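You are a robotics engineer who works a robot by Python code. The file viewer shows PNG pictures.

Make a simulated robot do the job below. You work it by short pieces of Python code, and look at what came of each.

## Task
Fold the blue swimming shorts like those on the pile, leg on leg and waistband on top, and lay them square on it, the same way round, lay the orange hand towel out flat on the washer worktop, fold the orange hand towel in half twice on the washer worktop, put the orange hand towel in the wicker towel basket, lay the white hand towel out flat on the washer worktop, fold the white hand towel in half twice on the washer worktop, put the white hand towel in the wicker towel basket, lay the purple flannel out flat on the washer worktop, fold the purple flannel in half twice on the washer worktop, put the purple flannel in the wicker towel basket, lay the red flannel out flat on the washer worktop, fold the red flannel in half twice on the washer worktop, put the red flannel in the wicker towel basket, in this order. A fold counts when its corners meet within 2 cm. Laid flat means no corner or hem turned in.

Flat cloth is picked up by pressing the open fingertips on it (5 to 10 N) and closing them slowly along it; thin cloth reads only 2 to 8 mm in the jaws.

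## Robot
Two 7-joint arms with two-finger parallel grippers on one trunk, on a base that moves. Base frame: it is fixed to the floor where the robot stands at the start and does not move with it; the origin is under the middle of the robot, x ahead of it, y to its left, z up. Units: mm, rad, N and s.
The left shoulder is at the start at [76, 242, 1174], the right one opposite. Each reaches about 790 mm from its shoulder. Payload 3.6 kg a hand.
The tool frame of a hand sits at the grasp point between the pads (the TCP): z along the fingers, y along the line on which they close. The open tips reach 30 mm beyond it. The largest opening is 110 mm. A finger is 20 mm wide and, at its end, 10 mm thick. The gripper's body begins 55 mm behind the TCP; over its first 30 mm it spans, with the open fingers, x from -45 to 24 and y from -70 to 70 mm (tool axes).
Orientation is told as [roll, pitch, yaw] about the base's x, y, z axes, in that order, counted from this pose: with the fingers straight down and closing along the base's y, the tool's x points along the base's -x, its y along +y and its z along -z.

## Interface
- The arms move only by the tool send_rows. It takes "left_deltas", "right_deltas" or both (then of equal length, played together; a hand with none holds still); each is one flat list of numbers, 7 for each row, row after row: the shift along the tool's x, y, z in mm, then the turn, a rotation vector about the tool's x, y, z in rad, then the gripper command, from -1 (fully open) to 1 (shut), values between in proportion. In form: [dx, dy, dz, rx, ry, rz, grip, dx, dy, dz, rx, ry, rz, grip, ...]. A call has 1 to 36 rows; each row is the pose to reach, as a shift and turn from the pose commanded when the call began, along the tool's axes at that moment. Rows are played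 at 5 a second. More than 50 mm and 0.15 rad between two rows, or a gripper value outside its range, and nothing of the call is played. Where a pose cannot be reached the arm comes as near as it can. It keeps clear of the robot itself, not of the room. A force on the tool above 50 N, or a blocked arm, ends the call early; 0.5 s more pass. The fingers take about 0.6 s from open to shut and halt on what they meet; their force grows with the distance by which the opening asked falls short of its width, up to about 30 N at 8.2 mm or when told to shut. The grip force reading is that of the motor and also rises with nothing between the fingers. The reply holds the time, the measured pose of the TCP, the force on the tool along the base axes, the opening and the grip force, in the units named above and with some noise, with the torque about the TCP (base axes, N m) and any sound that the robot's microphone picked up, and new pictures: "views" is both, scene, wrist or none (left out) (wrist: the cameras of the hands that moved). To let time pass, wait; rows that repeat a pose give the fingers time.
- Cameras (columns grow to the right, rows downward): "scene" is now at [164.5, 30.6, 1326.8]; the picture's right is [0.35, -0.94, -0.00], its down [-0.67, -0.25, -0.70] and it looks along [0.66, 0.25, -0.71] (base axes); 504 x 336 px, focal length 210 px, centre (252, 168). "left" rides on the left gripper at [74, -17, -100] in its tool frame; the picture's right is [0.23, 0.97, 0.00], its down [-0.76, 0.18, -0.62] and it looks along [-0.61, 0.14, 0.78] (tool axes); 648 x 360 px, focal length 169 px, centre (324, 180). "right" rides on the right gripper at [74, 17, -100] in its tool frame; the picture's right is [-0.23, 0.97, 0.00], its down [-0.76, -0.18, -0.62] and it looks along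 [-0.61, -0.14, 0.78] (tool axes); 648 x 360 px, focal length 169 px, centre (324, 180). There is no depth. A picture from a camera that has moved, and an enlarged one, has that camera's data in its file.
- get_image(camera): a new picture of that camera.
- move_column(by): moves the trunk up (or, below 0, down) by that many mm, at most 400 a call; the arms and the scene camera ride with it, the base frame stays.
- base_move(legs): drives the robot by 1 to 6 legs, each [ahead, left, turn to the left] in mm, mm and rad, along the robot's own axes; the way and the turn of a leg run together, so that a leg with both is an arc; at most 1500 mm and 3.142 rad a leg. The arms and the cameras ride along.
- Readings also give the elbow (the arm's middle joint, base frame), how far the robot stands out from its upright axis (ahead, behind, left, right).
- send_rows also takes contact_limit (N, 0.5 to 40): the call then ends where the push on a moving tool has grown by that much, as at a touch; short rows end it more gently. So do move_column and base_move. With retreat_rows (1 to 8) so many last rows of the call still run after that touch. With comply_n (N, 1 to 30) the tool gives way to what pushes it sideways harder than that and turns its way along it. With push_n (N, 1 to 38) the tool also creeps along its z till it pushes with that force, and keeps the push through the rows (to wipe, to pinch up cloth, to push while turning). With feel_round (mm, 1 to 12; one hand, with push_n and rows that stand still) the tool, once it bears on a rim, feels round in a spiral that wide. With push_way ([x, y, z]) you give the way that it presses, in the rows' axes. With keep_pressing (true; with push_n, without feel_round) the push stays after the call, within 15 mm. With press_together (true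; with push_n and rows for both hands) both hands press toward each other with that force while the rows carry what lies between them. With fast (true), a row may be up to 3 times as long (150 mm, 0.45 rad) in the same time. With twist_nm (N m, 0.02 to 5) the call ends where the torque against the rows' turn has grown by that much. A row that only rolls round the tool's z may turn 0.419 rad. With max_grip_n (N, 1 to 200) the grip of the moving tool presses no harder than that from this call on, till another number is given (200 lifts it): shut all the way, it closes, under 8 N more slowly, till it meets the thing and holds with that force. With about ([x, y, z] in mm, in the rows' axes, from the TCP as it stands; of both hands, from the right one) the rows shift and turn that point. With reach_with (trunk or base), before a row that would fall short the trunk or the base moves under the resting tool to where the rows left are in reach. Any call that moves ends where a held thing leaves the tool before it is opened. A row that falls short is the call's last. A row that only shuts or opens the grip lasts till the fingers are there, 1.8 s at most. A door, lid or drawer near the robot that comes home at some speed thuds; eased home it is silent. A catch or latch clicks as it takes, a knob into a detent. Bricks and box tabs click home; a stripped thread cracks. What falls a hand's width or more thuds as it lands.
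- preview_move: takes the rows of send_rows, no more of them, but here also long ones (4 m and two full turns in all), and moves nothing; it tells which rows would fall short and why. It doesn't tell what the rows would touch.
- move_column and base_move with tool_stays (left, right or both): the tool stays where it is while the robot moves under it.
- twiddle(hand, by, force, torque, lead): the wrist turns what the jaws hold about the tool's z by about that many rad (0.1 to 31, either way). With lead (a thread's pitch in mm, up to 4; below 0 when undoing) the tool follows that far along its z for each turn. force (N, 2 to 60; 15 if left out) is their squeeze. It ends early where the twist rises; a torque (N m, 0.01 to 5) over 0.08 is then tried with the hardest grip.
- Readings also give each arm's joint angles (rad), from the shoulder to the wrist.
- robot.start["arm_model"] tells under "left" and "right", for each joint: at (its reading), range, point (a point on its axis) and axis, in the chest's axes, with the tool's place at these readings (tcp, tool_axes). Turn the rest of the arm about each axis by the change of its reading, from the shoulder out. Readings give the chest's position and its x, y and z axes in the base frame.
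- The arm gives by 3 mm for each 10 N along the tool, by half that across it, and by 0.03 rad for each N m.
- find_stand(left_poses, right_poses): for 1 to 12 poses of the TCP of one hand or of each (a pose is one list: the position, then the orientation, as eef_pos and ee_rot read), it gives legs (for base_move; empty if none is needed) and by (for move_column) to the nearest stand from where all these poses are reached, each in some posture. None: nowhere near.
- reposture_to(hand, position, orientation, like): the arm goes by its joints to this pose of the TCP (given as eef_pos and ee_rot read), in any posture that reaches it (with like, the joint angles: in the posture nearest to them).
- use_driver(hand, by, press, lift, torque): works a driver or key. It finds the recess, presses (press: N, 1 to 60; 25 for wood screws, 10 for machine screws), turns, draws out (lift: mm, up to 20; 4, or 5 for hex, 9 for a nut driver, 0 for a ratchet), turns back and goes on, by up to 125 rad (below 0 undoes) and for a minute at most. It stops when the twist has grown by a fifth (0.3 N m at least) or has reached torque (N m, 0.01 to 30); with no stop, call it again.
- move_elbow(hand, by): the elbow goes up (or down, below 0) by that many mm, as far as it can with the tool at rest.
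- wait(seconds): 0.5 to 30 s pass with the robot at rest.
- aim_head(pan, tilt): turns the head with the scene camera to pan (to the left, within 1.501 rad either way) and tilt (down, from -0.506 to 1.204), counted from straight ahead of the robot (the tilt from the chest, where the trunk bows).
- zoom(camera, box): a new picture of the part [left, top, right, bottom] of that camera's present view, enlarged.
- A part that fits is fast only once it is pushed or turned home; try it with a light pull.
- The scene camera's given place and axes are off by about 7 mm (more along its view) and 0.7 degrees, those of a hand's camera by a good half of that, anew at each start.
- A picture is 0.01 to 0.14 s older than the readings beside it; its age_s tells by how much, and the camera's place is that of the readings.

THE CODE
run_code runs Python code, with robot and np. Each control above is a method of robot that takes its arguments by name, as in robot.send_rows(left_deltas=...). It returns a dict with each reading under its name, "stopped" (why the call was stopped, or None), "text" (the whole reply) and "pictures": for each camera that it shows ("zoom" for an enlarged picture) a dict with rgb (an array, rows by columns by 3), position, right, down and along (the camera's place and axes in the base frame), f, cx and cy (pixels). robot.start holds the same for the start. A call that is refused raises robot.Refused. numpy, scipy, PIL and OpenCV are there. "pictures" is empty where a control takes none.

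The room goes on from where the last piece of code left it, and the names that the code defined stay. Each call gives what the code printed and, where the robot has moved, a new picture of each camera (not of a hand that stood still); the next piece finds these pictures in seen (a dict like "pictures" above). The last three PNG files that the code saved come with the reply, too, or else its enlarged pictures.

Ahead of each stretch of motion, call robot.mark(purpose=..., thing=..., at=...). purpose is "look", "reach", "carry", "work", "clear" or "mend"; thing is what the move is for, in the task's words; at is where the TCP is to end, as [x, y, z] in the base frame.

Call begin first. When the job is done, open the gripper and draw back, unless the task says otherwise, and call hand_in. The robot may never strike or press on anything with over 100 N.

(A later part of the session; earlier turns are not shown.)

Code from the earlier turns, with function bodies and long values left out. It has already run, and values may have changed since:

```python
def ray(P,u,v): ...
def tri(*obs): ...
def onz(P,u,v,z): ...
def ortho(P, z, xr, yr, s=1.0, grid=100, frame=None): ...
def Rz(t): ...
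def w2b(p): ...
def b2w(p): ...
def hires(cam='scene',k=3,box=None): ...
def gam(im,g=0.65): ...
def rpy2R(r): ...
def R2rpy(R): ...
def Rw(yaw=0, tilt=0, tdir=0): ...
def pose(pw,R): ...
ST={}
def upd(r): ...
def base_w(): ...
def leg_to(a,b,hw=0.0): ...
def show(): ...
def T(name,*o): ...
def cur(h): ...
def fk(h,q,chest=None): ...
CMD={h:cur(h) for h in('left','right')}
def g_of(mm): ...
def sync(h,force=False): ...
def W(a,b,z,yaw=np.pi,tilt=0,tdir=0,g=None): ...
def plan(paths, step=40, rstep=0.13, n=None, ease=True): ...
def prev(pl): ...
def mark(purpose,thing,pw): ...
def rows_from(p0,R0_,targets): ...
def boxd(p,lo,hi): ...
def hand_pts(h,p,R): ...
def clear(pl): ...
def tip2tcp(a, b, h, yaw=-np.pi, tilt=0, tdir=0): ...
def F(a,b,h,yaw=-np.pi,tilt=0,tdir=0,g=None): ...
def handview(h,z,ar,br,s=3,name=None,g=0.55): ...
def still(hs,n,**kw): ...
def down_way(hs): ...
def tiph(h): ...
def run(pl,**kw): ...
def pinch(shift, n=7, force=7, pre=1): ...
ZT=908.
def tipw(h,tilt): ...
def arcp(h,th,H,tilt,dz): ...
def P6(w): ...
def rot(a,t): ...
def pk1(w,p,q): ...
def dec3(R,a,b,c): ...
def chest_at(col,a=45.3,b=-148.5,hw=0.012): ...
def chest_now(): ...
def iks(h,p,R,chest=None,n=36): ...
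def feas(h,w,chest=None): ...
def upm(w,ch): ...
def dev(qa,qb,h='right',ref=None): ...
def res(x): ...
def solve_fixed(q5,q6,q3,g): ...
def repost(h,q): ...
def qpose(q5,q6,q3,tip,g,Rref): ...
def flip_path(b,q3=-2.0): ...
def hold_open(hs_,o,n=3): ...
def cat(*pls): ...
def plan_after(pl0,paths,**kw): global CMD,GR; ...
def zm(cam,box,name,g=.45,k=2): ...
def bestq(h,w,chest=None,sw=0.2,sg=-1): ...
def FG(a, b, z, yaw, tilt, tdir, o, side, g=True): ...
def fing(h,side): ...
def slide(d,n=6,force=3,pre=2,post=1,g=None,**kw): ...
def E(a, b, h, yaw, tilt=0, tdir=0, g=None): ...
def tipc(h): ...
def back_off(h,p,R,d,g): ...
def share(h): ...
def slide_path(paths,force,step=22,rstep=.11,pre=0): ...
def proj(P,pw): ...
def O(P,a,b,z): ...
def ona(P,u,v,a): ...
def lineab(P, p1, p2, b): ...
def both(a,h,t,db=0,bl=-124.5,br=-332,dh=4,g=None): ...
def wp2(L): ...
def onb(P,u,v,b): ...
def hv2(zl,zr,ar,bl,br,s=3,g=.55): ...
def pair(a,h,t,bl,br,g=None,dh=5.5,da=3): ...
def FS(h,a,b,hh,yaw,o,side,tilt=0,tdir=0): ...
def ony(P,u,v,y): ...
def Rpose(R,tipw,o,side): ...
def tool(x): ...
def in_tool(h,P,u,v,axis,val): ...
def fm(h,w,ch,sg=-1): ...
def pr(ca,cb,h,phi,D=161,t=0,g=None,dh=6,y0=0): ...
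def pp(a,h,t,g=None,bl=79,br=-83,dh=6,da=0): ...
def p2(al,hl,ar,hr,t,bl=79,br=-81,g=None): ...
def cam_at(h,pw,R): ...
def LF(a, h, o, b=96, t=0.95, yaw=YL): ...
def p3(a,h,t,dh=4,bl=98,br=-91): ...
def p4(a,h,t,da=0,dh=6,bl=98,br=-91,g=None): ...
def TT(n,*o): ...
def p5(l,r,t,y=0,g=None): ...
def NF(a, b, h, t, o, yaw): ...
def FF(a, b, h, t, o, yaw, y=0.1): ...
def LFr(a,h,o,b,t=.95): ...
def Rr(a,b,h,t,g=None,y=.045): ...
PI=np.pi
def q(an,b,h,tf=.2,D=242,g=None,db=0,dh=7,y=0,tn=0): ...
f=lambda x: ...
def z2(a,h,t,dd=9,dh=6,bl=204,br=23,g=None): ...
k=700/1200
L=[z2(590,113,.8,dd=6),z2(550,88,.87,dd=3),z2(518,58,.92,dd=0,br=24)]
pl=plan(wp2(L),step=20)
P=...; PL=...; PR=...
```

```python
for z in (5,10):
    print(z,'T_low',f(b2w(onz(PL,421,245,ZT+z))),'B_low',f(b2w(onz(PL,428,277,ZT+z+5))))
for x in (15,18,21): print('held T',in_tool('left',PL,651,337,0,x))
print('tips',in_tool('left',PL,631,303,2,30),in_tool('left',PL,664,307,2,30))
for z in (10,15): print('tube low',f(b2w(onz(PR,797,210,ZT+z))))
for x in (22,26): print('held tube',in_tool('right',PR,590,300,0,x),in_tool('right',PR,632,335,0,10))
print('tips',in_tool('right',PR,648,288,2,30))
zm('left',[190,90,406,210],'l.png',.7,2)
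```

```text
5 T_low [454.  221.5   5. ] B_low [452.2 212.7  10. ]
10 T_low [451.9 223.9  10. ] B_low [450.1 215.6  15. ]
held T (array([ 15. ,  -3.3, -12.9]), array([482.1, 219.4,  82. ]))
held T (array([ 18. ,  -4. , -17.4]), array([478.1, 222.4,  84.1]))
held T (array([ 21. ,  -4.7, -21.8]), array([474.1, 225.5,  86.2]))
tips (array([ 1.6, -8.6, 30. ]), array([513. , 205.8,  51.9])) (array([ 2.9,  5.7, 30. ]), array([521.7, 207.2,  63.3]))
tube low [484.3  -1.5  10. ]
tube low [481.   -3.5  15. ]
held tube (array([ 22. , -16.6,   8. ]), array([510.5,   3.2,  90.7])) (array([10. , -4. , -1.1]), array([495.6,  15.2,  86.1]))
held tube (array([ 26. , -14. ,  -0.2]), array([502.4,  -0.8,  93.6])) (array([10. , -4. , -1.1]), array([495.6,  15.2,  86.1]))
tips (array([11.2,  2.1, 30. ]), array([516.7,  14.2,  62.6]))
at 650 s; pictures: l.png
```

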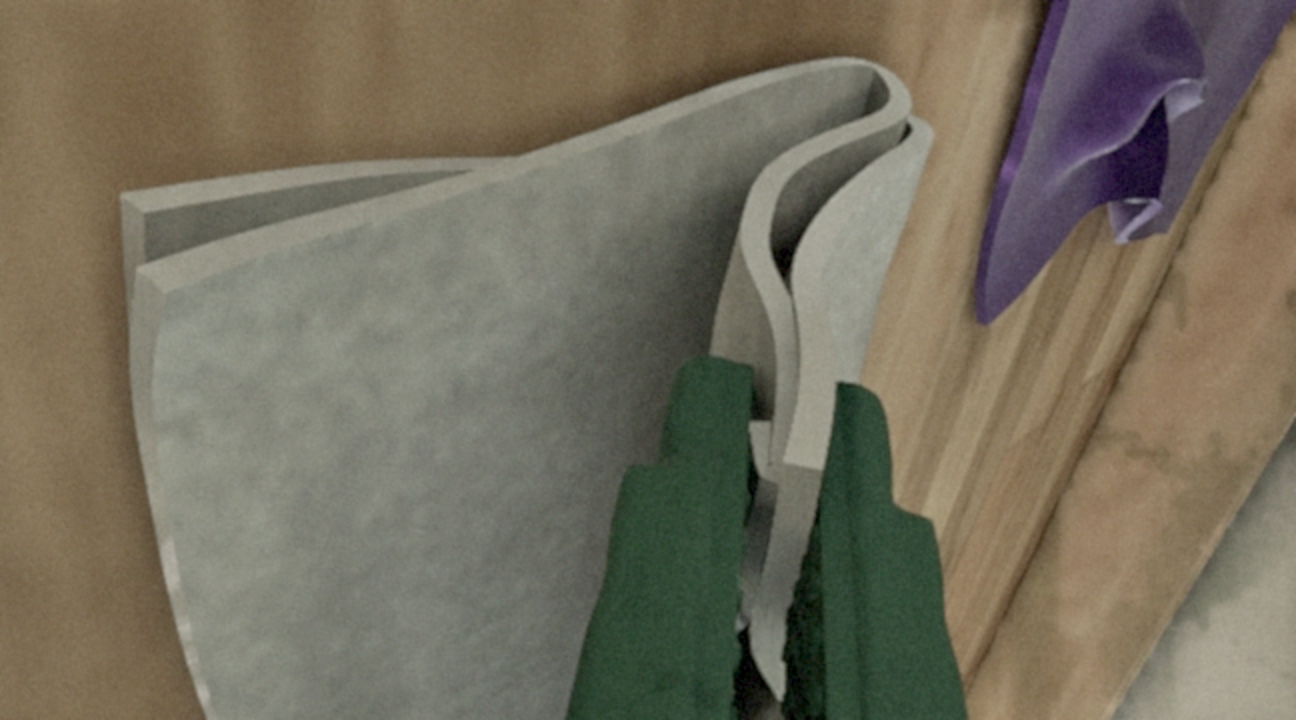

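```python
pl=plan(wp2([p2(507,32,507,38,.92,bl=204,br=24),p2(503,17,503,23.5,.92,bl=204,br=24)]),step=14)
mark('work','white hand towel',[479,204,ZT+35])
if prev(pl):
    clear(pl);run(pl);show();print(tipc('left'),tipc('right'))
    ZL=zm('left',[216,90,432,210],'l.png',.7,2);ZR=zm('right',[216,80,432,200],'r.png',.8,2)
    P=hires('scene',3);gam(ortho(P,ZT+10,(380,700),(-80,320),3,grid=50,frame=w2b),.9).save('o.png')
```

```text
5 rows: every row is in reach
clearances {('left', 'top'): 6, ('right', 'top'): 13, 'hands': 66}
t 651.5 stopped None base [4.39750e+01 1.14373e+02 4.00000e-03] chest [  49.  116. 1426.] pitch 0.017 travel [-539.0, 224.0]
left [479.3 204.4 944.7] z [ 0.8 -0.  -0.6] y [0.6 0.  0.8] F [ 1.4 -0.6  3.4] open 7.3 gf 13.4 elb [ 268.  449. 1203.] q [0.771, 0.382, -1.77, 1.525, 0.134, -1.405, 0.689]
right [479.1  25.1 951.1] z [ 0.8  0.  -0.6] y [-0.6  0.  -0.8] F [1.  0.5 2. ] open 5.5 gf 19.9 elb [ 257. -225. 1194.] q [0.703, 0.421, -1.663, 1.566, 0.101, -1.401, 0.607]
[503.3 204.3  18.7] [503.1  25.2  25. ]
at 651 s; pictures: scene, right, left, l.png, r.png, o.png
```

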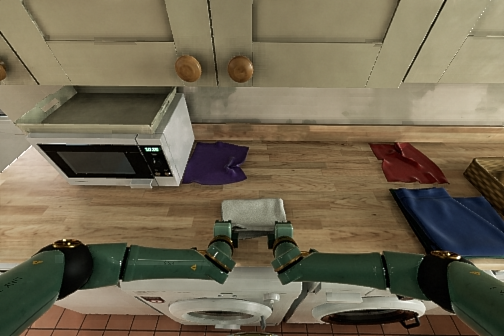

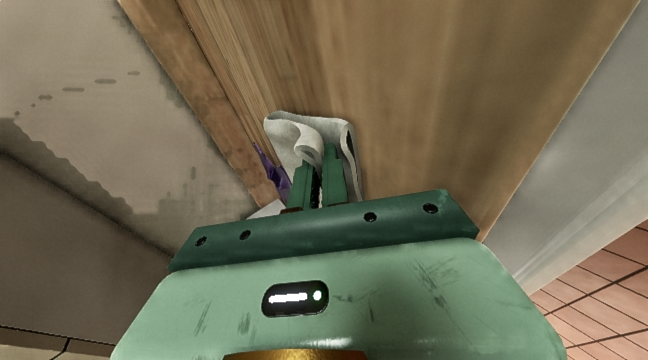

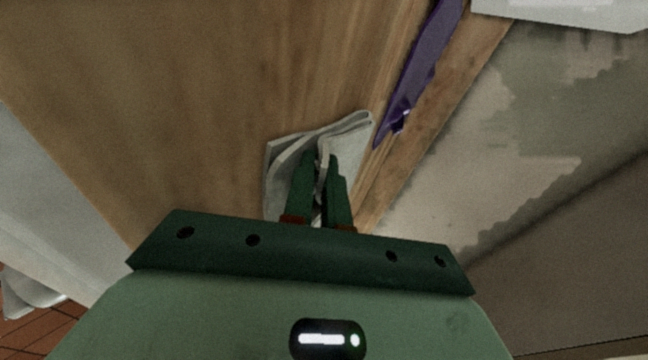

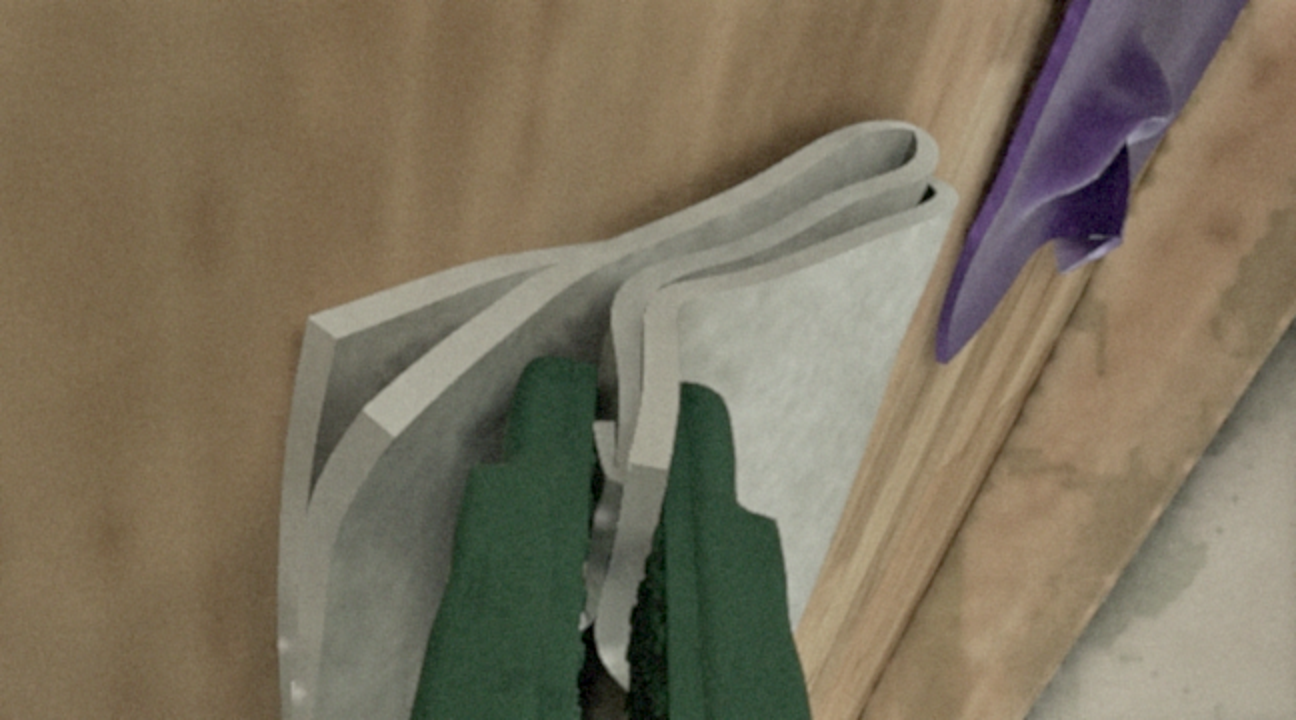

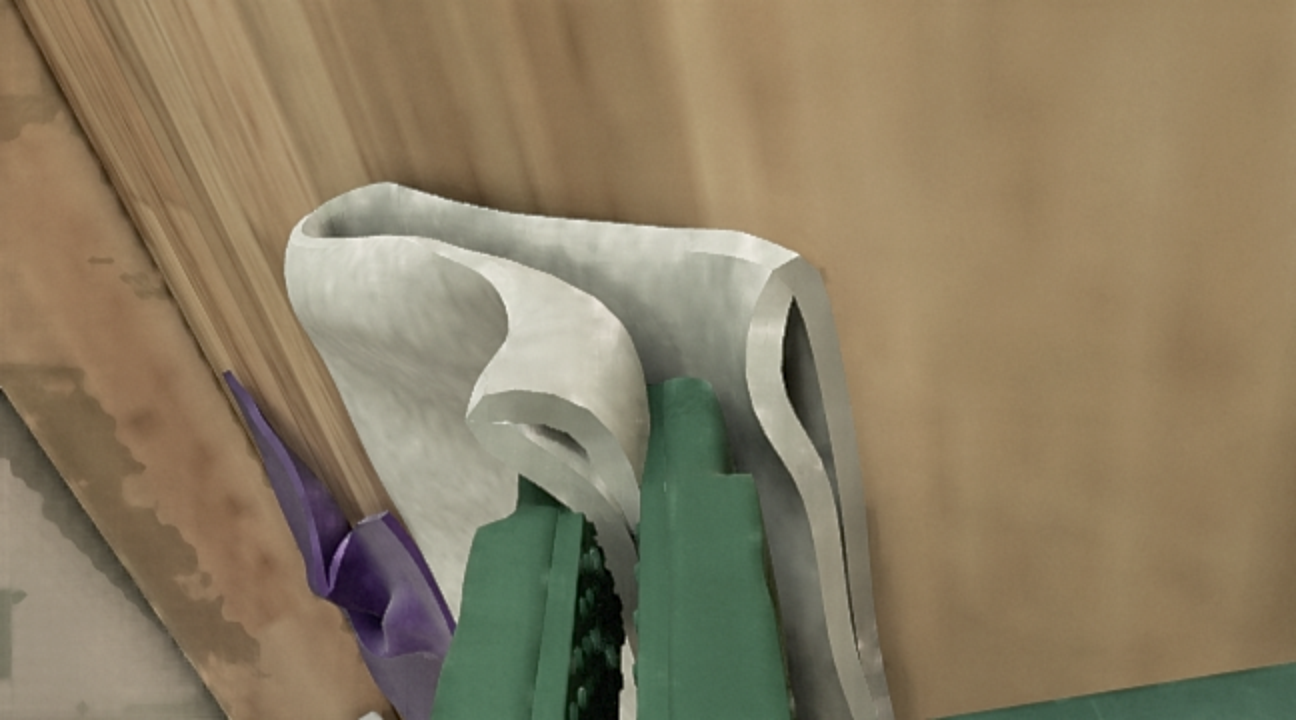

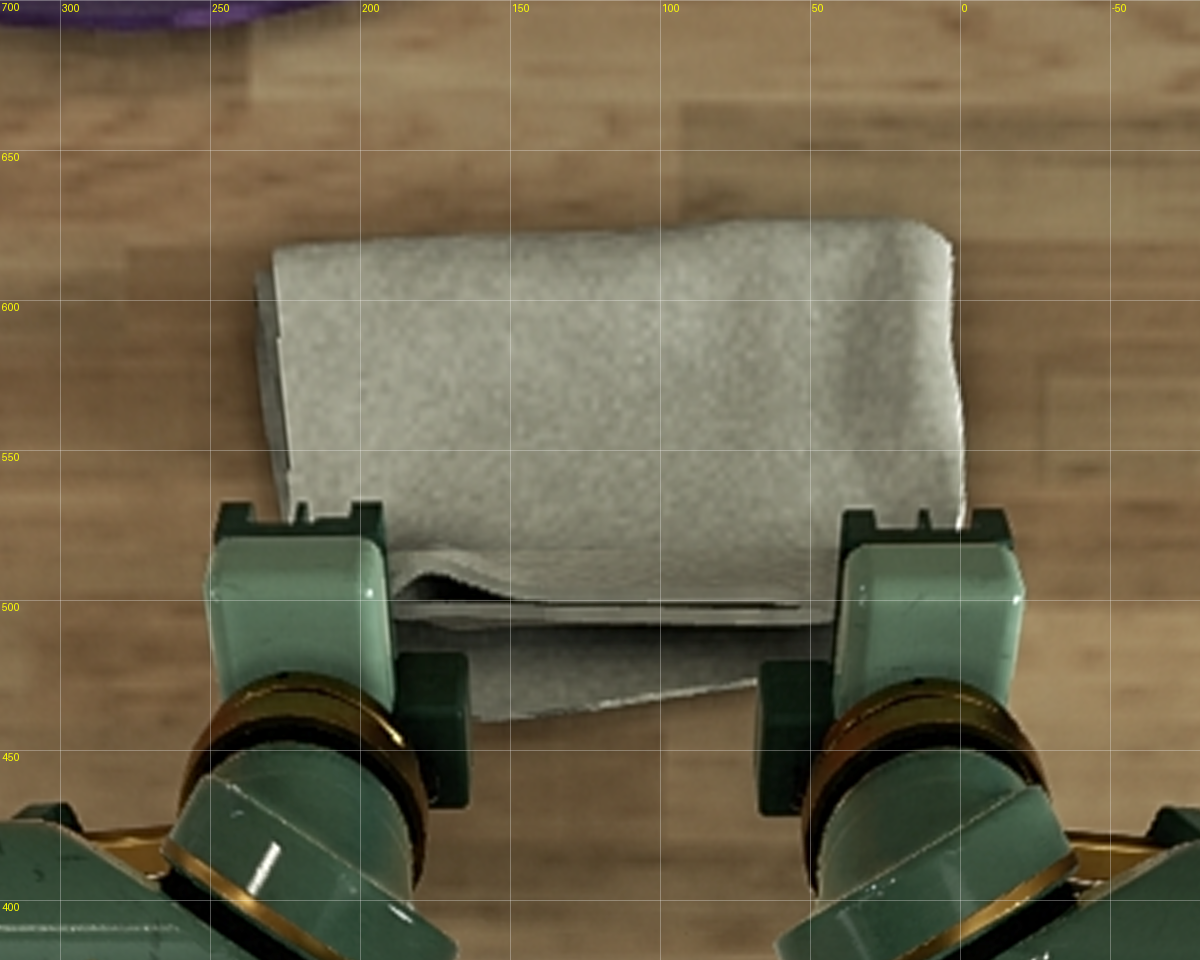

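```python
print(b2w(P['position']),b2w(ZL['position']))
for b in (216,219,222,225):
    print(b,'Tlow',f(onb(ZL,310,318,b)),'Blow',f(onb(ZL,364,408,b)),'Theld',f(onb(ZL,650,467,b)),'bendT',f(onb(ZL,655,292,b)))
# lower corner from two left views
TT('Tlow',(PL,421,245),(ZL,310,318))
TT('fold',(PL,668,200),(ZL,890,122))
# held edge from scene + hand views
for (aa,bb) in ((502,140),(503,190),(499,60)):
    u,v=proj(P,[aa,bb,ZT+10]);o,d=ray(P,u,v);o=b2w(o);d=b2w(d)
    p,R=cur('left');n=b2w(R[:,1]);p0=b2w(p)+3*n
    x=o+d*((p0-o)@n)/(d@n);print(f(x),'depth',(b2w(p+30*R[:,2])-x)@b2w(R[:,2]))
```

```text
[ 147.70798102  116.52215387 1577.4       ] [389.17438399 277.43820726 990.6       ]
216 Tlow [460.2 216.   -3.4] Blow [453.  216.   14.2] Theld [471.1 216.   39.3] bendT [506.9 216.   13.3]
219 Tlow [456.7 219.    0.8] Blow [449.9 219.   17.5] Theld [467.1 219.   41.4] bendT [501.1 219.   16.7]
222 Tlow [453.3 222.    5. ] Blow [446.8 222.   20.8] Theld [463.1 222.   43.5] bendT [495.4 222.   20.1]
225 Tlow [449.8 225.    9.2] Blow [443.7 225.   24.2] Theld [459.1 225.   45.6] bendT [489.6 225.   23.5]
Tlow [454.8 220.6   3.1] [0. 0.]
fold [609.7 224.9  -1. ] [0.4 0.4]
[489.9 139.2  32.6] depth 18.93823978242831
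[491.5 187.7  31.3] depth 16.92955874250073
[485.   62.3  36.3] depth 24.94234982992208
at 651 s; pictures: none, as the robot has not moved
```

```python
t=.92
pl=plan({'left':[LF(501,18,22,204,t),LF(484,21,26,204,t),LF(462,26,28,204,t),LF(425,62,40,210,.85)],
         'right':[LFr(501,24.5,24,24,t),LFr(484,29,30,24,t),LFr(462,36,32,24,t),LFr(425,70,40,24,.85)]},step=14)
for h in pl: pl[h]=[(pl[h][0][0],pl[h][0][1],g_of(22))]+pl[h]
mark('clear','white hand towel',[415,210,ZT+95])
if prev(pl):
    clear(pl);run(pl);show();print(tipc('left'),tipc('right'))
    ZL=zm('left',[270,100,432,190],'l.png',.7,2);ZR=zm('right',[216,80,378,170],'r.png',.8,2)
    P=hires('scene',3);gam(ortho(P,ZT+10,(380,700),(-80,320),3,grid=50,frame=w2b),.9).save('o.png')
```

```text
10 rows: every row is in reach
clearances {('left', 'top'): 14, ('right', 'top'): 21, 'hands': 66}
t 654.0 stopped None base [4.39750e+01 1.14373e+02 4.00000e-03] chest [  49.  116. 1426.] pitch 0.017 travel [-539.0, 224.0]
left [ 414.9  210.2 1006. ] z [ 0.76 -0.   -0.65] y [ 0.65 -0.01  0.76] F [ 0.4 -0.   0.1] open 39.9 gf 0.1 elb [ 247.  489. 1206.] q [0.714, 0.522, -1.682, 1.941, 0.309, -1.723, 0.646]
right [ 415.2   24.7 1013.9] z [ 0.75  0.   -0.66] y [-0.66 -0.   -0.75] F [0.4 0.1 0.3] open 40.4 gf 0.1 elb [ 238. -257. 1196.] q [0.644, 0.531, -1.585, 1.969, 0.304, -1.742, 0.578]
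[437.6 210.2  78.4] [437.7  24.7  86.1]
at 654 s; pictures: scene, right, left, l.png, r.png, o.png
```

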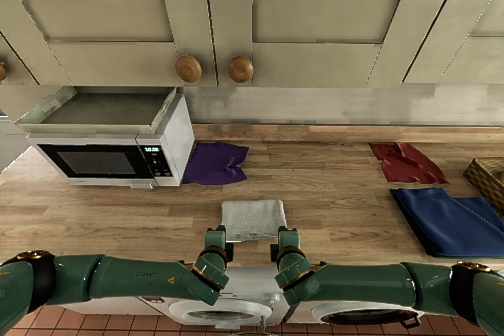

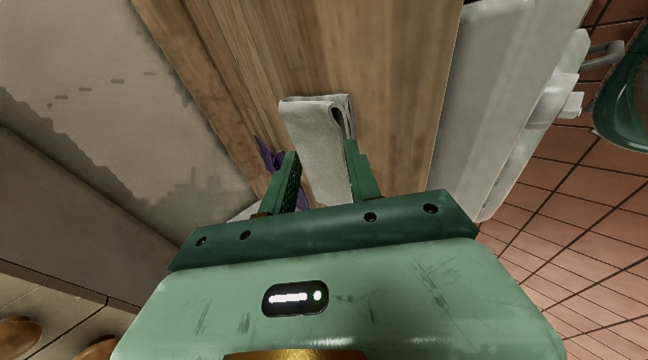

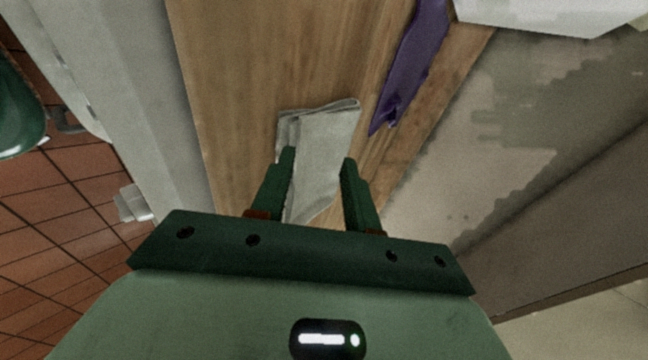

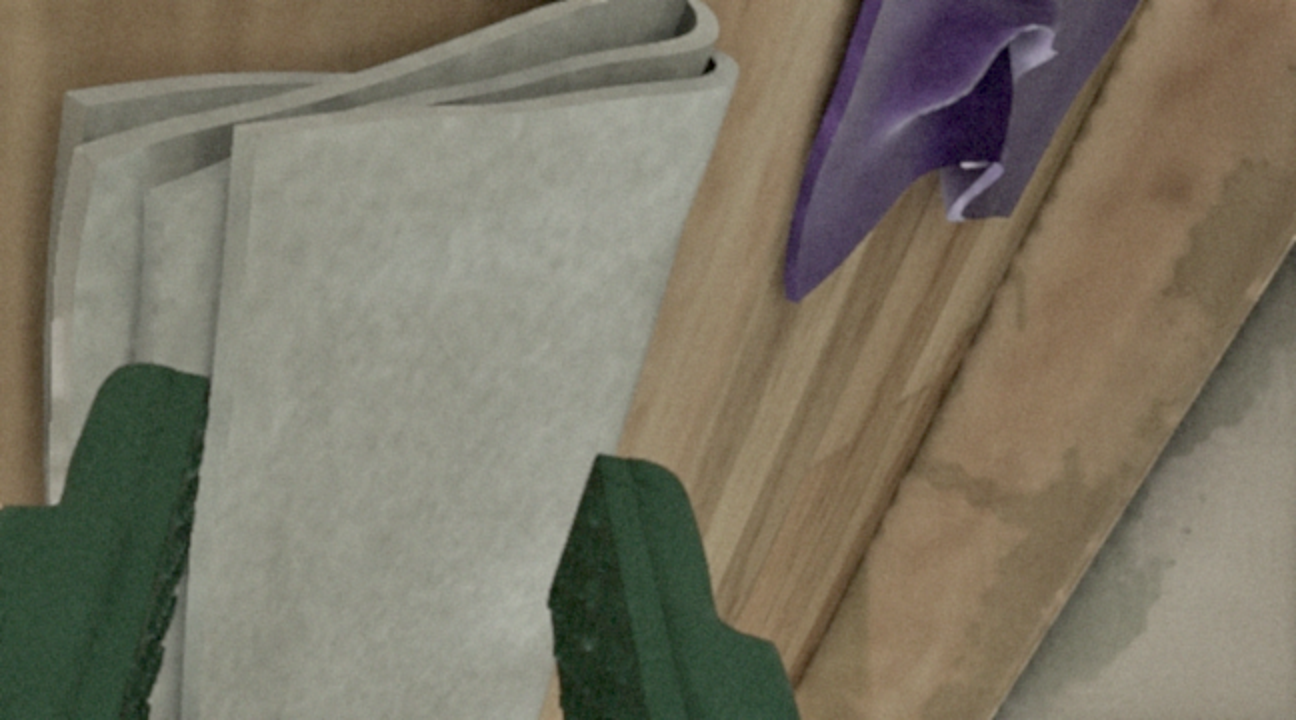

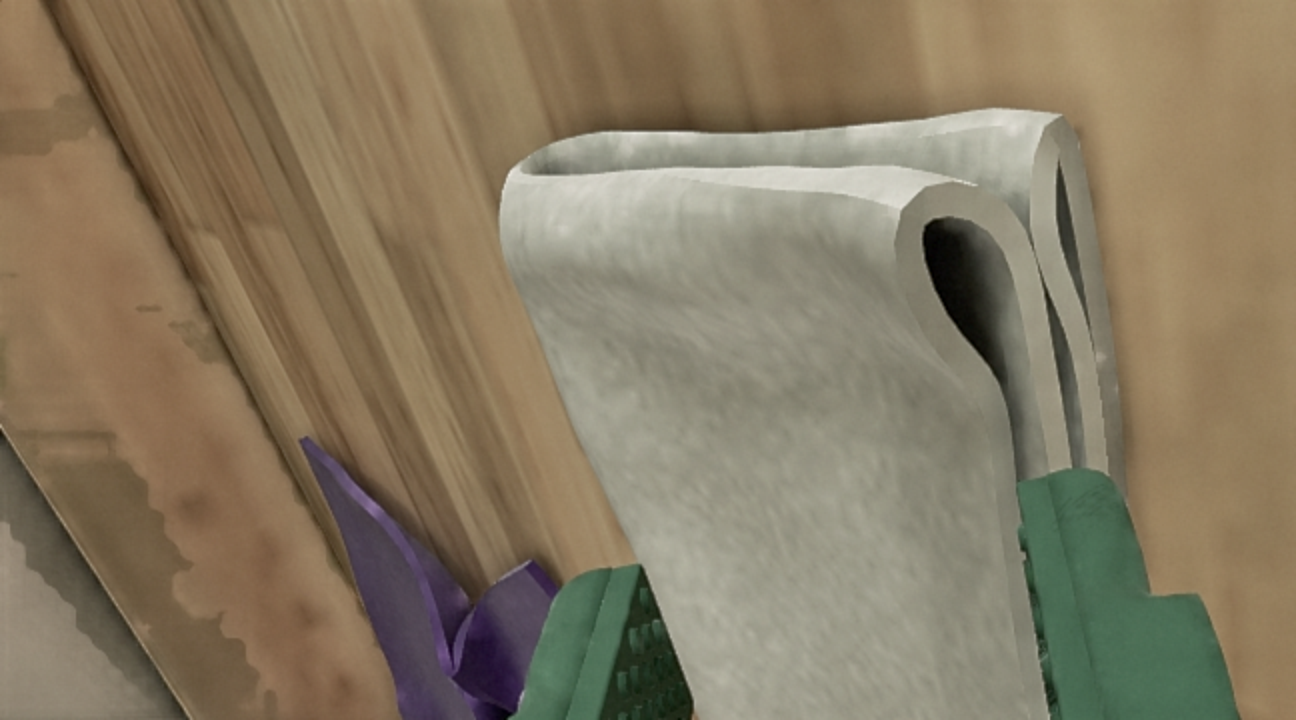

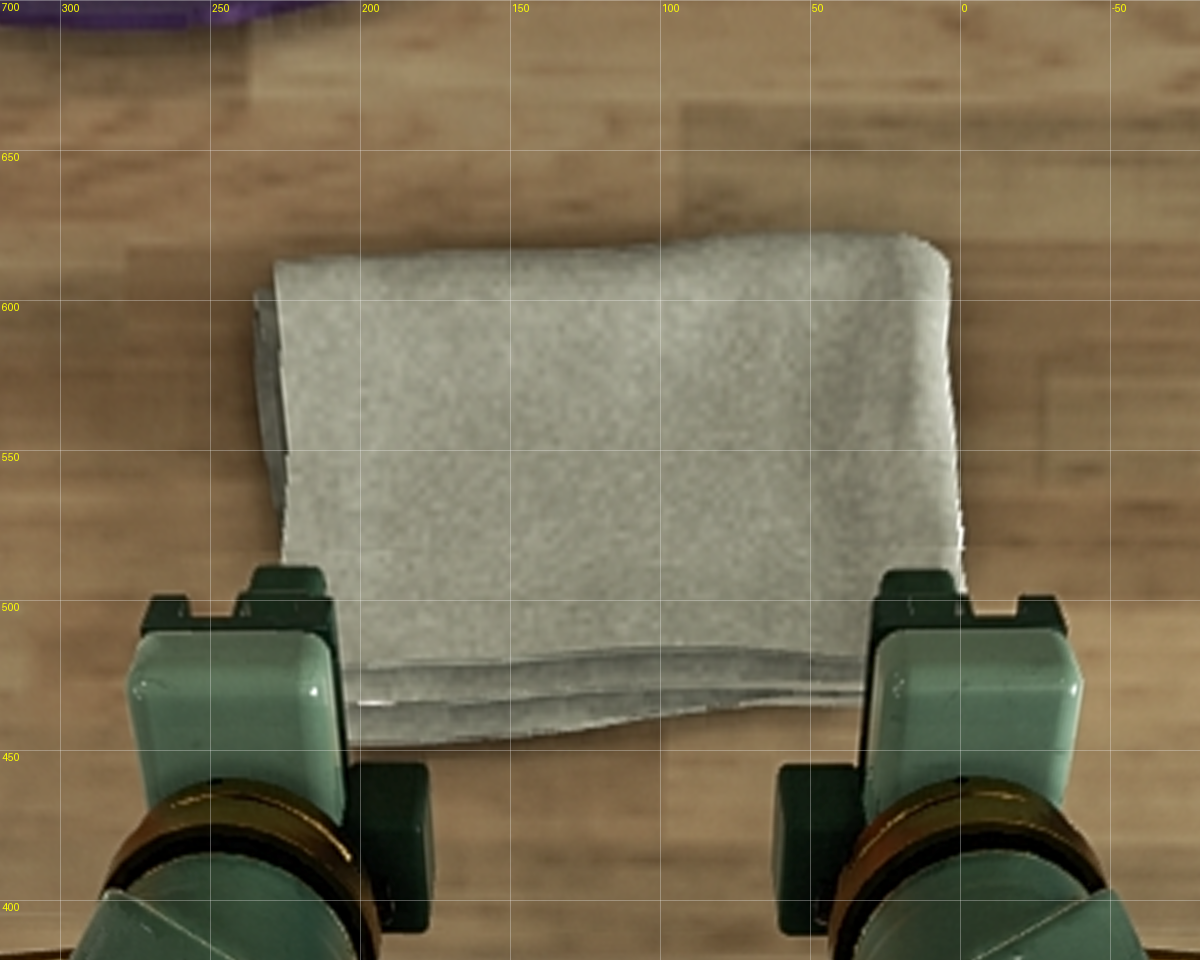

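```python
for n,u,v,z in(('Tlow',76,106,3.5),('Blow',90,160,7),('Btop',152,192,10.5),('Ttop',246,140,14)):
    print(n,[f(b2w(onz(ZL,u,v,ZT+z+dz))) for dz in(0,5)])
for n,u,v,z in(('lowtube',1057,118,16),('toptube',940,185,30)):
    print(n,[f(b2w(onz(ZR,u,v,ZT+z+dz))) for dz in(0,5)])
zm('scene',[220,222,280,262],'s.png',.8,2.5)
```

```text
Tlow [array([446.3, 217.3,   3.5]), array([442.2, 219.5,   8.5])]
Blow [array([446.3, 211.3,   7. ]), array([442.2, 213.9,  12. ])]
Btop [array([454.6, 207.2,  10.5]), array([450. , 210. ,  15.5])]
Ttop [array([467.8, 214.5,  14. ]), array([462.7, 217.1,  19. ])]
lowtube [array([468.5,  -3.2,  16. ]), array([463.5,  -4.8,  21. ])]
toptube [array([478.1,   1.1,  30. ]), array([472.3,  -0.9,  35. ])]
at 654 s; pictures: s.png
```

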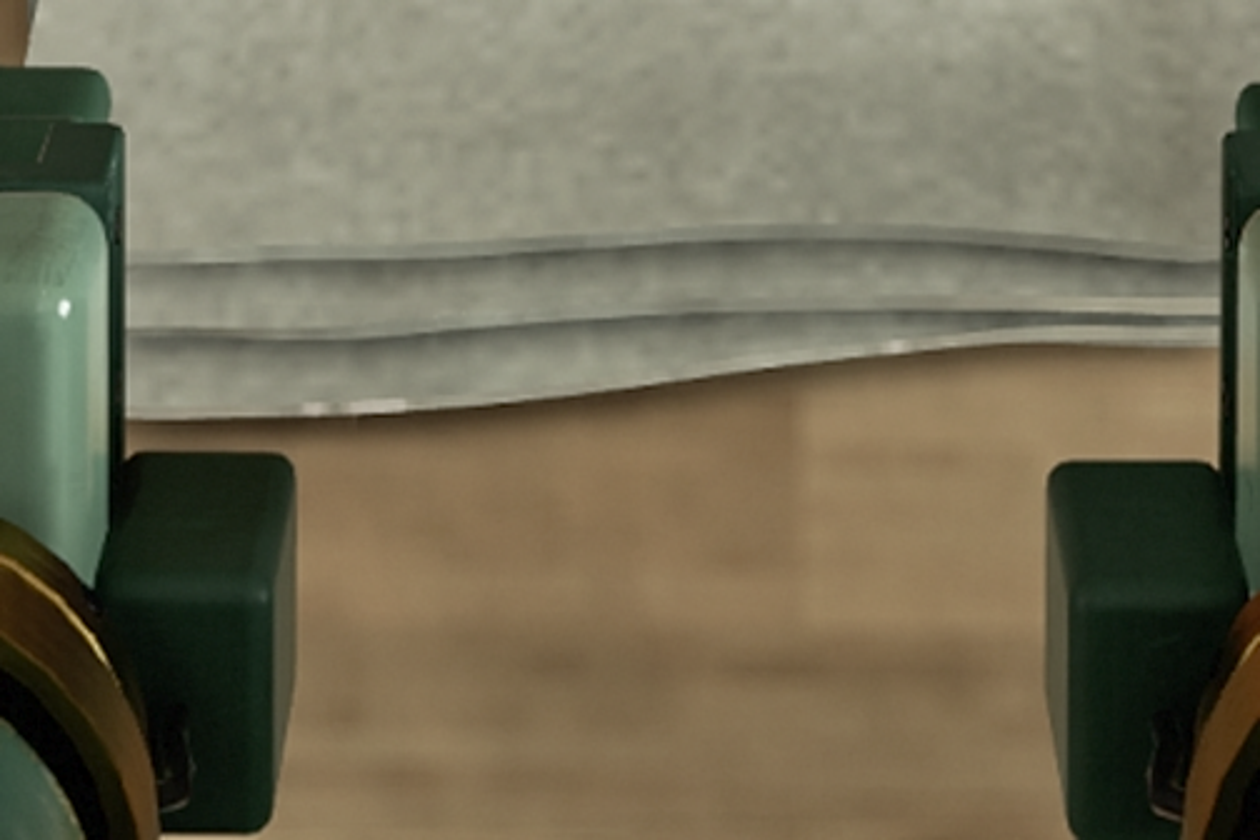

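```python
def NL(a,h,o,t,b=198): return LF(a,h,o,b,t)
pathL=[NL(438,48,48,.5,203),NL(453,22,52,.15)]
pathR=[E(465,20,78,-2*PI+.75,.42,0,52),E(490,15,48,-2*PI,.1,0,56)]
pl=plan({'left':pathL,'right':pathR},step=25)
mark('mend','white hand towel',[475,198,ZT+55])
if prev(pl) and clear(pl):
    run(pl);show();print(tipc('left'),tipc('right'))
    ZL0,ZR0=ZL,ZR
    ZL=zm('left',[216,100,432,220],'l.png',.7,2);ZR=zm('right',[216,80,432,200],'r.png',.8,2)
    P=hires('scene',3);gam(ortho(P,ZT+10,(380,700),(-80,320),3,grid=50,frame=w2b),.9).save('o.png')
```

```text
15 rows: every row is in reach
clearances {'hands': 42}
t 657.4 stopped None base [4.39750e+01 1.14373e+02 4.00000e-03] chest [  50.  116. 1426.] pitch 0.018 travel [-539.0, 224.0]
left [474.2 198.3 964.7] z [ 0.15 -0.   -0.99] y [ 0.99 -0.    0.15] F [ 0.4 -0.2  0.2] open 51.9 gf 0.0 elb [ 307.  438. 1240.] q [0.922, 0.347, -1.513, 1.428, 1.257, -1.496, 0.035]
right [487.1  16.5 986.3] z [ 0.1  0.  -1. ] y [-0.  1.  0.] F [0.2 0.  0.6] open 54.5 gf 0.1 elb [ 252. -178. 1176.] q [0.585, 0.243, -0.867, 1.438, 1.127, -1.929, 1.407]
[478.7 198.3  27. ] [490.1  16.5  48.4]
at 657 s; pictures: scene, right, left, l.png, r.png, o.png
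```

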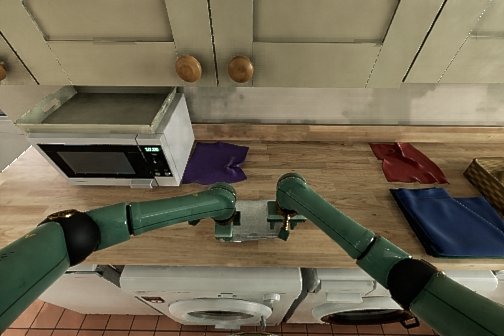

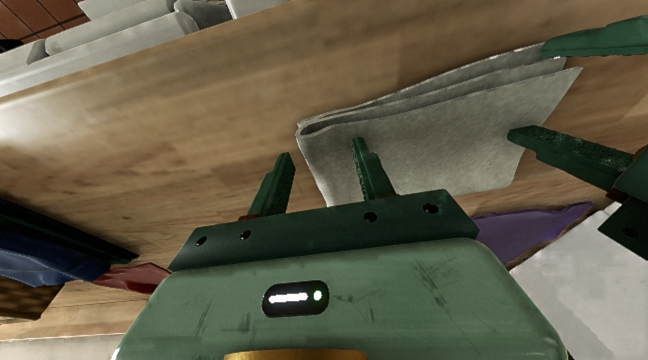

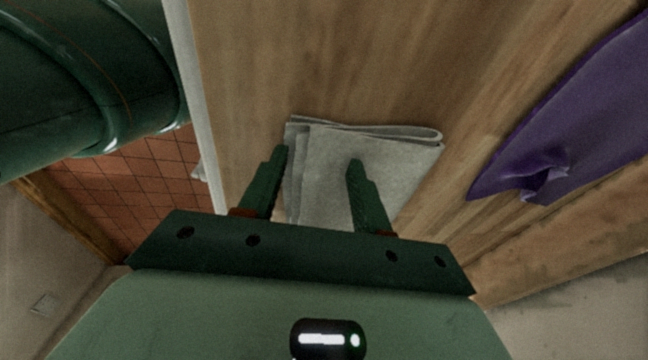

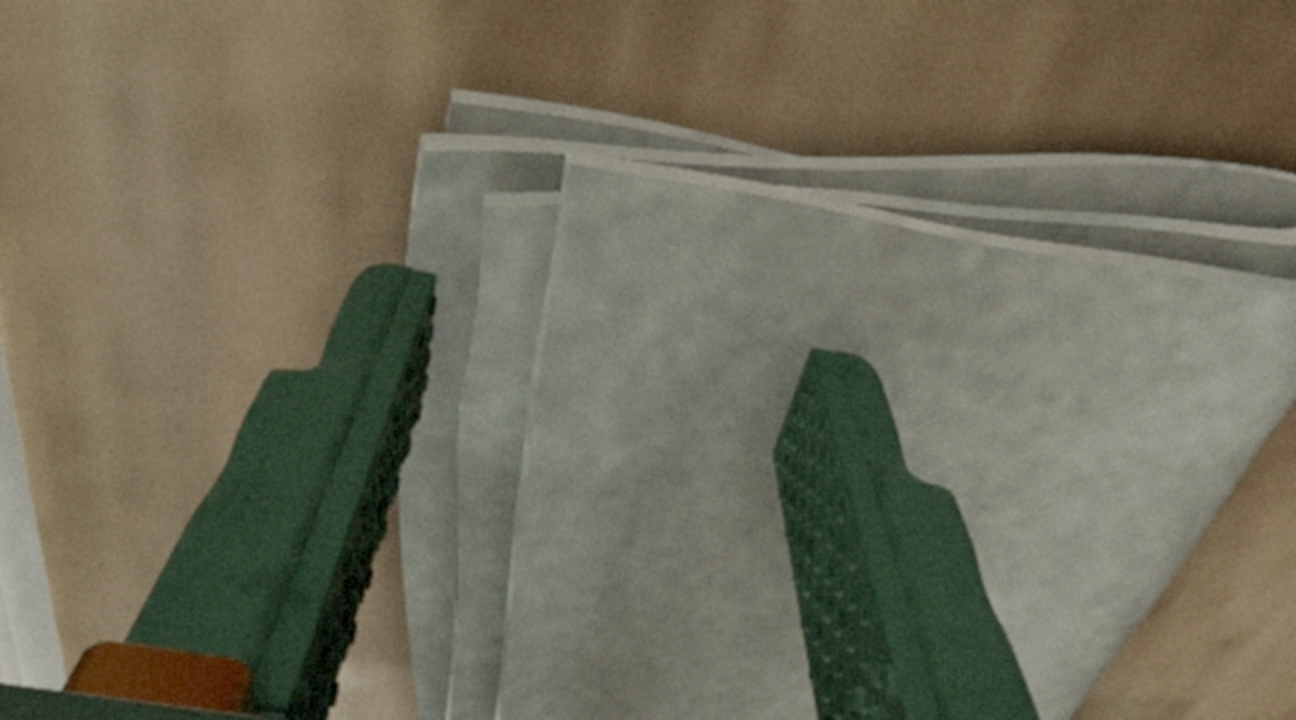

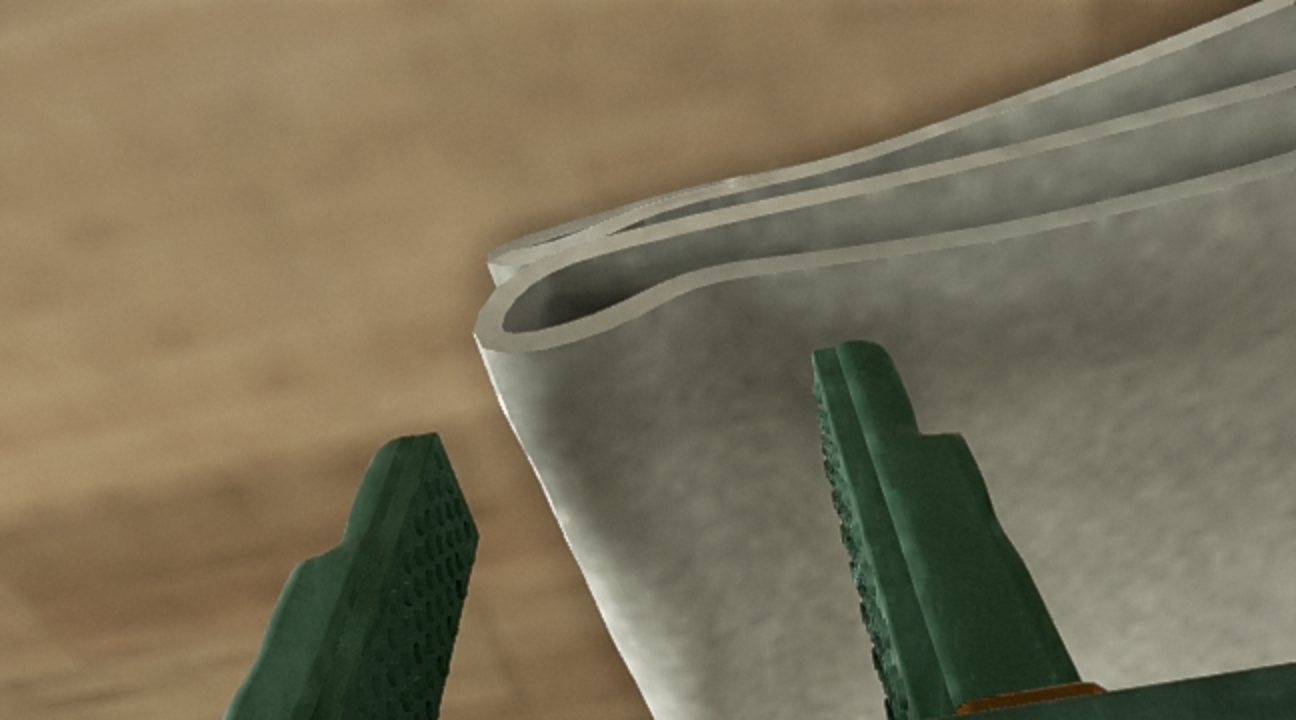

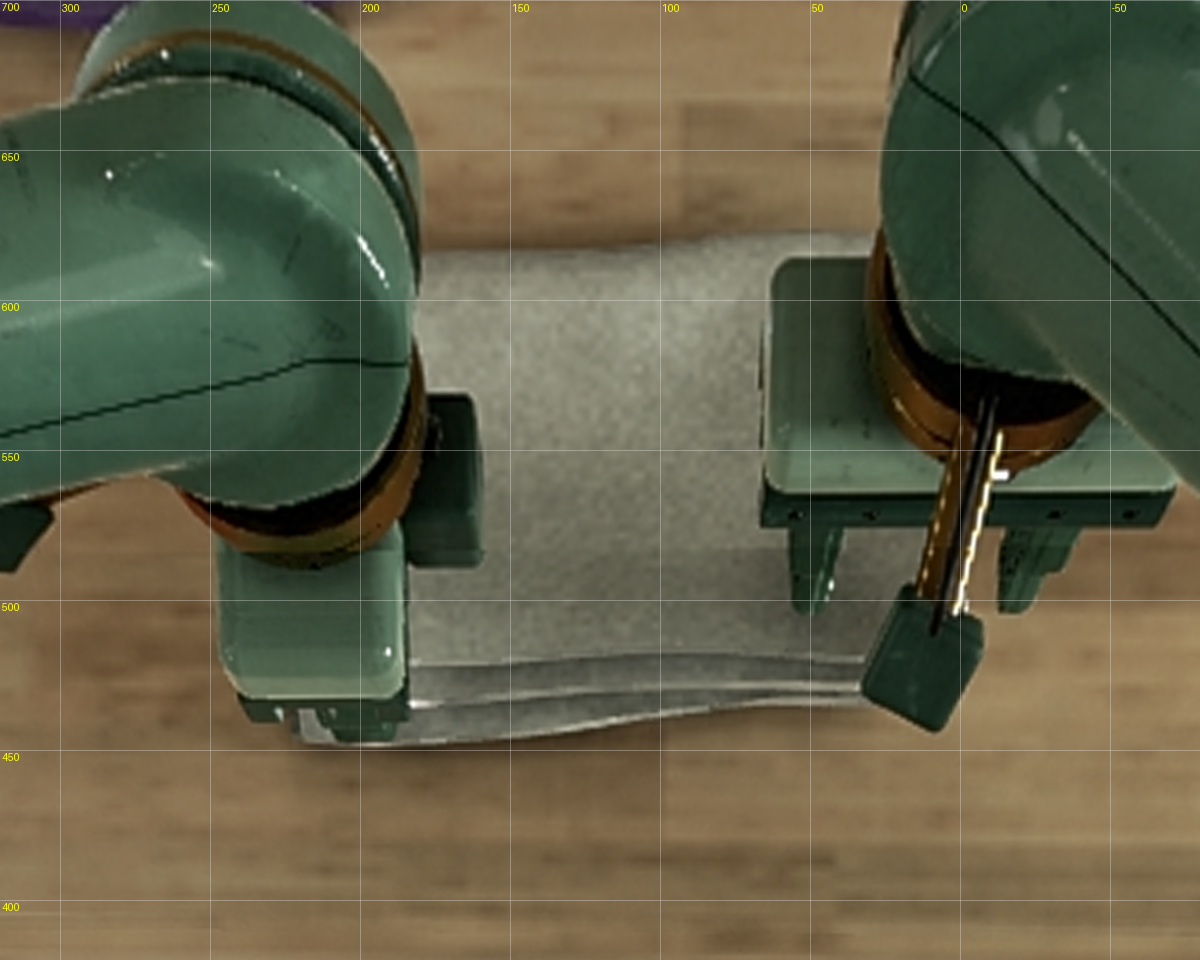

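```python
tipn=fing('left',-1)-[0,0,ZT];print('near tip told',tipn,'seen',f(b2w(onz(ZL,435,273,ZT+tipn[2]))))
tipf=fing('left',1)-[0,0,ZT];print('far tip told',tipf,'seen',f(b2w(onz(ZL,812,350,ZT+tipf[2]))),f(b2w(onz(ZL,775,455,ZT+tipf[2]))))
for n,u,v,z in(('Tlow c',452,102,4.6),('Blow c',421,150,7.8),('Btop c',485,207,11.5),('Ttop c',566,165,15),('Blow e',408,260,7.8),('Btop e',478,290,11.5),('Btop e2',468,370,11.5),('Ttop e',552,290,15)):
    print(n,f(b2w(onz(ZL,u,v,ZT+z))))
TT('Tlow',(ZL0,76,106),(ZL,452,102));TT('Blow',(ZL0,90,160),(ZL,421,150));TT('Btop',(ZL0,152,192),(ZL,485,207));TT('Ttop',(ZL0,246,140),(ZL,566,165))
TT('toptube tip',(ZR0,940,185),(ZR,476,335));TT('lowtube tip',(ZR0,1057,116),(ZR,488,263));TT('tube top',(ZR0,897,245),(ZR,530,351));TT('tube neck',(ZR0,1000,400),(ZR,720,280))
print(in_tool('right',ZR,812,352,2,30),in_tool('right',ZR,437,434,2,30))
```

```text
near tip told [453.1 198.3  23.2] seen [448.  200.7  23.2]
far tip told [504.4 198.2  30.9] seen [502.9 200.3  30.9] [503.4 180.4  30.9]
Tlow c [448.5 218.1   4.6]
Blow c [444.8 211.6   7.8]
Btop c [454.5 206.1  11.5]
Ttop c [464.6 215.9  15. ]
Blow e [444.3 193.9   7.8]
Btop e [455.2 192.3  11.5]
Btop e2 [455.4 177.3  11.5]
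Ttop e [465.9 195.9  15. ]
Tlow [448.6 216.3   0.5] [0.3 0.3]
Blow [444.8 212.2   8.9] [0.1 0.1]
Btop [454.6 206.5  10.7] [0.7 0.7]
Ttop [464.1 216.6  17.6] [0.3 0.3]
toptube tip [470.4  -3.3  39. ] [2.2 2.2]
lowtube tip [471.1  -4.2  15.3] [1.9 1.9]
tube top [473.5   3.4  43.8] [0.7 0.7]
tube neck [476.   31.4  29.2] [1.5 1.5]
(array([ 8.8, 24.7, 30. ]), array([481.3,  41.1,  47.6])) (array([  8.5, -29.8,  30. ]), array([481.7, -13.3,  47.6]))
at 657 s; pictures: none, as the robot has not moved
```

```python
t=.16
pl=plan({'left':[NL(457.5,15,45,t),NL(458.3,10,43,t)],'right':[E(489,14,36,-2*PI,.08,0,52),E(489,14,28.5,-2*PI,.08,0,50)]},step=9)
mark('mend','white hand towel',[475,198,ZT+43])
run(pl);show();print(fing('left',-1)-[0,0,ZT],fing('left',1)-[0,0,ZT],tipc('right'))
p,R=CMD['right']
run({'right':[(p,R,g_of(o)) for o in (40,30,20,13,0)]});show()
print(ST.get('left_ft_torque'))
ZL=zm('left',[250,115,394,195],'l.png',.7,2);ZR=zm('right',[250,100,394,180],'r.png',.8,2)
```

```text
t 658.5 stopped None base [4.39750e+01 1.14373e+02 4.00000e-03] chest [  49.  116. 1426.] pitch 0.017 travel [-539.0, 224.0]
left [475.  197.8 952.3] z [ 0.16 -0.   -0.99] y [ 0.99 -0.    0.16] F [0.4 0.1 1.8] open 41.1 gf 0.5 elb [ 304.  433. 1235.] q [0.904, 0.332, -1.517, 1.386, 1.223, -1.456, 0.009]
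right [486.5  15.1 967. ] z [ 0.08  0.   -1.  ] y [-0.  1.  0.] F [ 0.4 -0.1  0.5] open 51.4 gf 0.0 elb [ 252. -173. 1175.] q [0.583, 0.227, -0.876, 1.363, 1.103, -1.866, 1.353]
[459.5 197.8  11.4] [500.1 197.7  17.9] [488.8  15.1  29.1]
t 674.5 stopped None base [4.39750e+01 1.14373e+02 4.00000e-03] chest [  50.  116. 1426.] pitch 0.018 travel [-539.0, 224.0]
left [474.9 198.  951.8] z [ 0.16 -0.   -0.99] y [ 0.99 -0.    0.16] F [ 0.5 -1.   1.5] open 41.2 gf 0.0 elb [ 304.  433. 1234.] q [0.902, 0.332, -1.517, 1.388, 1.218, -1.456, 0.014]
right [487.   15.1 967.1] z [ 0.07  0.   -1.  ] y [-0.01  1.    0.  ] F [0.3 1.5 0.7] open 8.2 gf 10.5 elb [ 253. -173. 1175.] q [0.583, 0.227, -0.874, 1.361, 1.107, -1.862, 1.347]
[0.0, 0.05, -0.01]
at 675 s; pictures: scene, right, left, l.png, r.png
```

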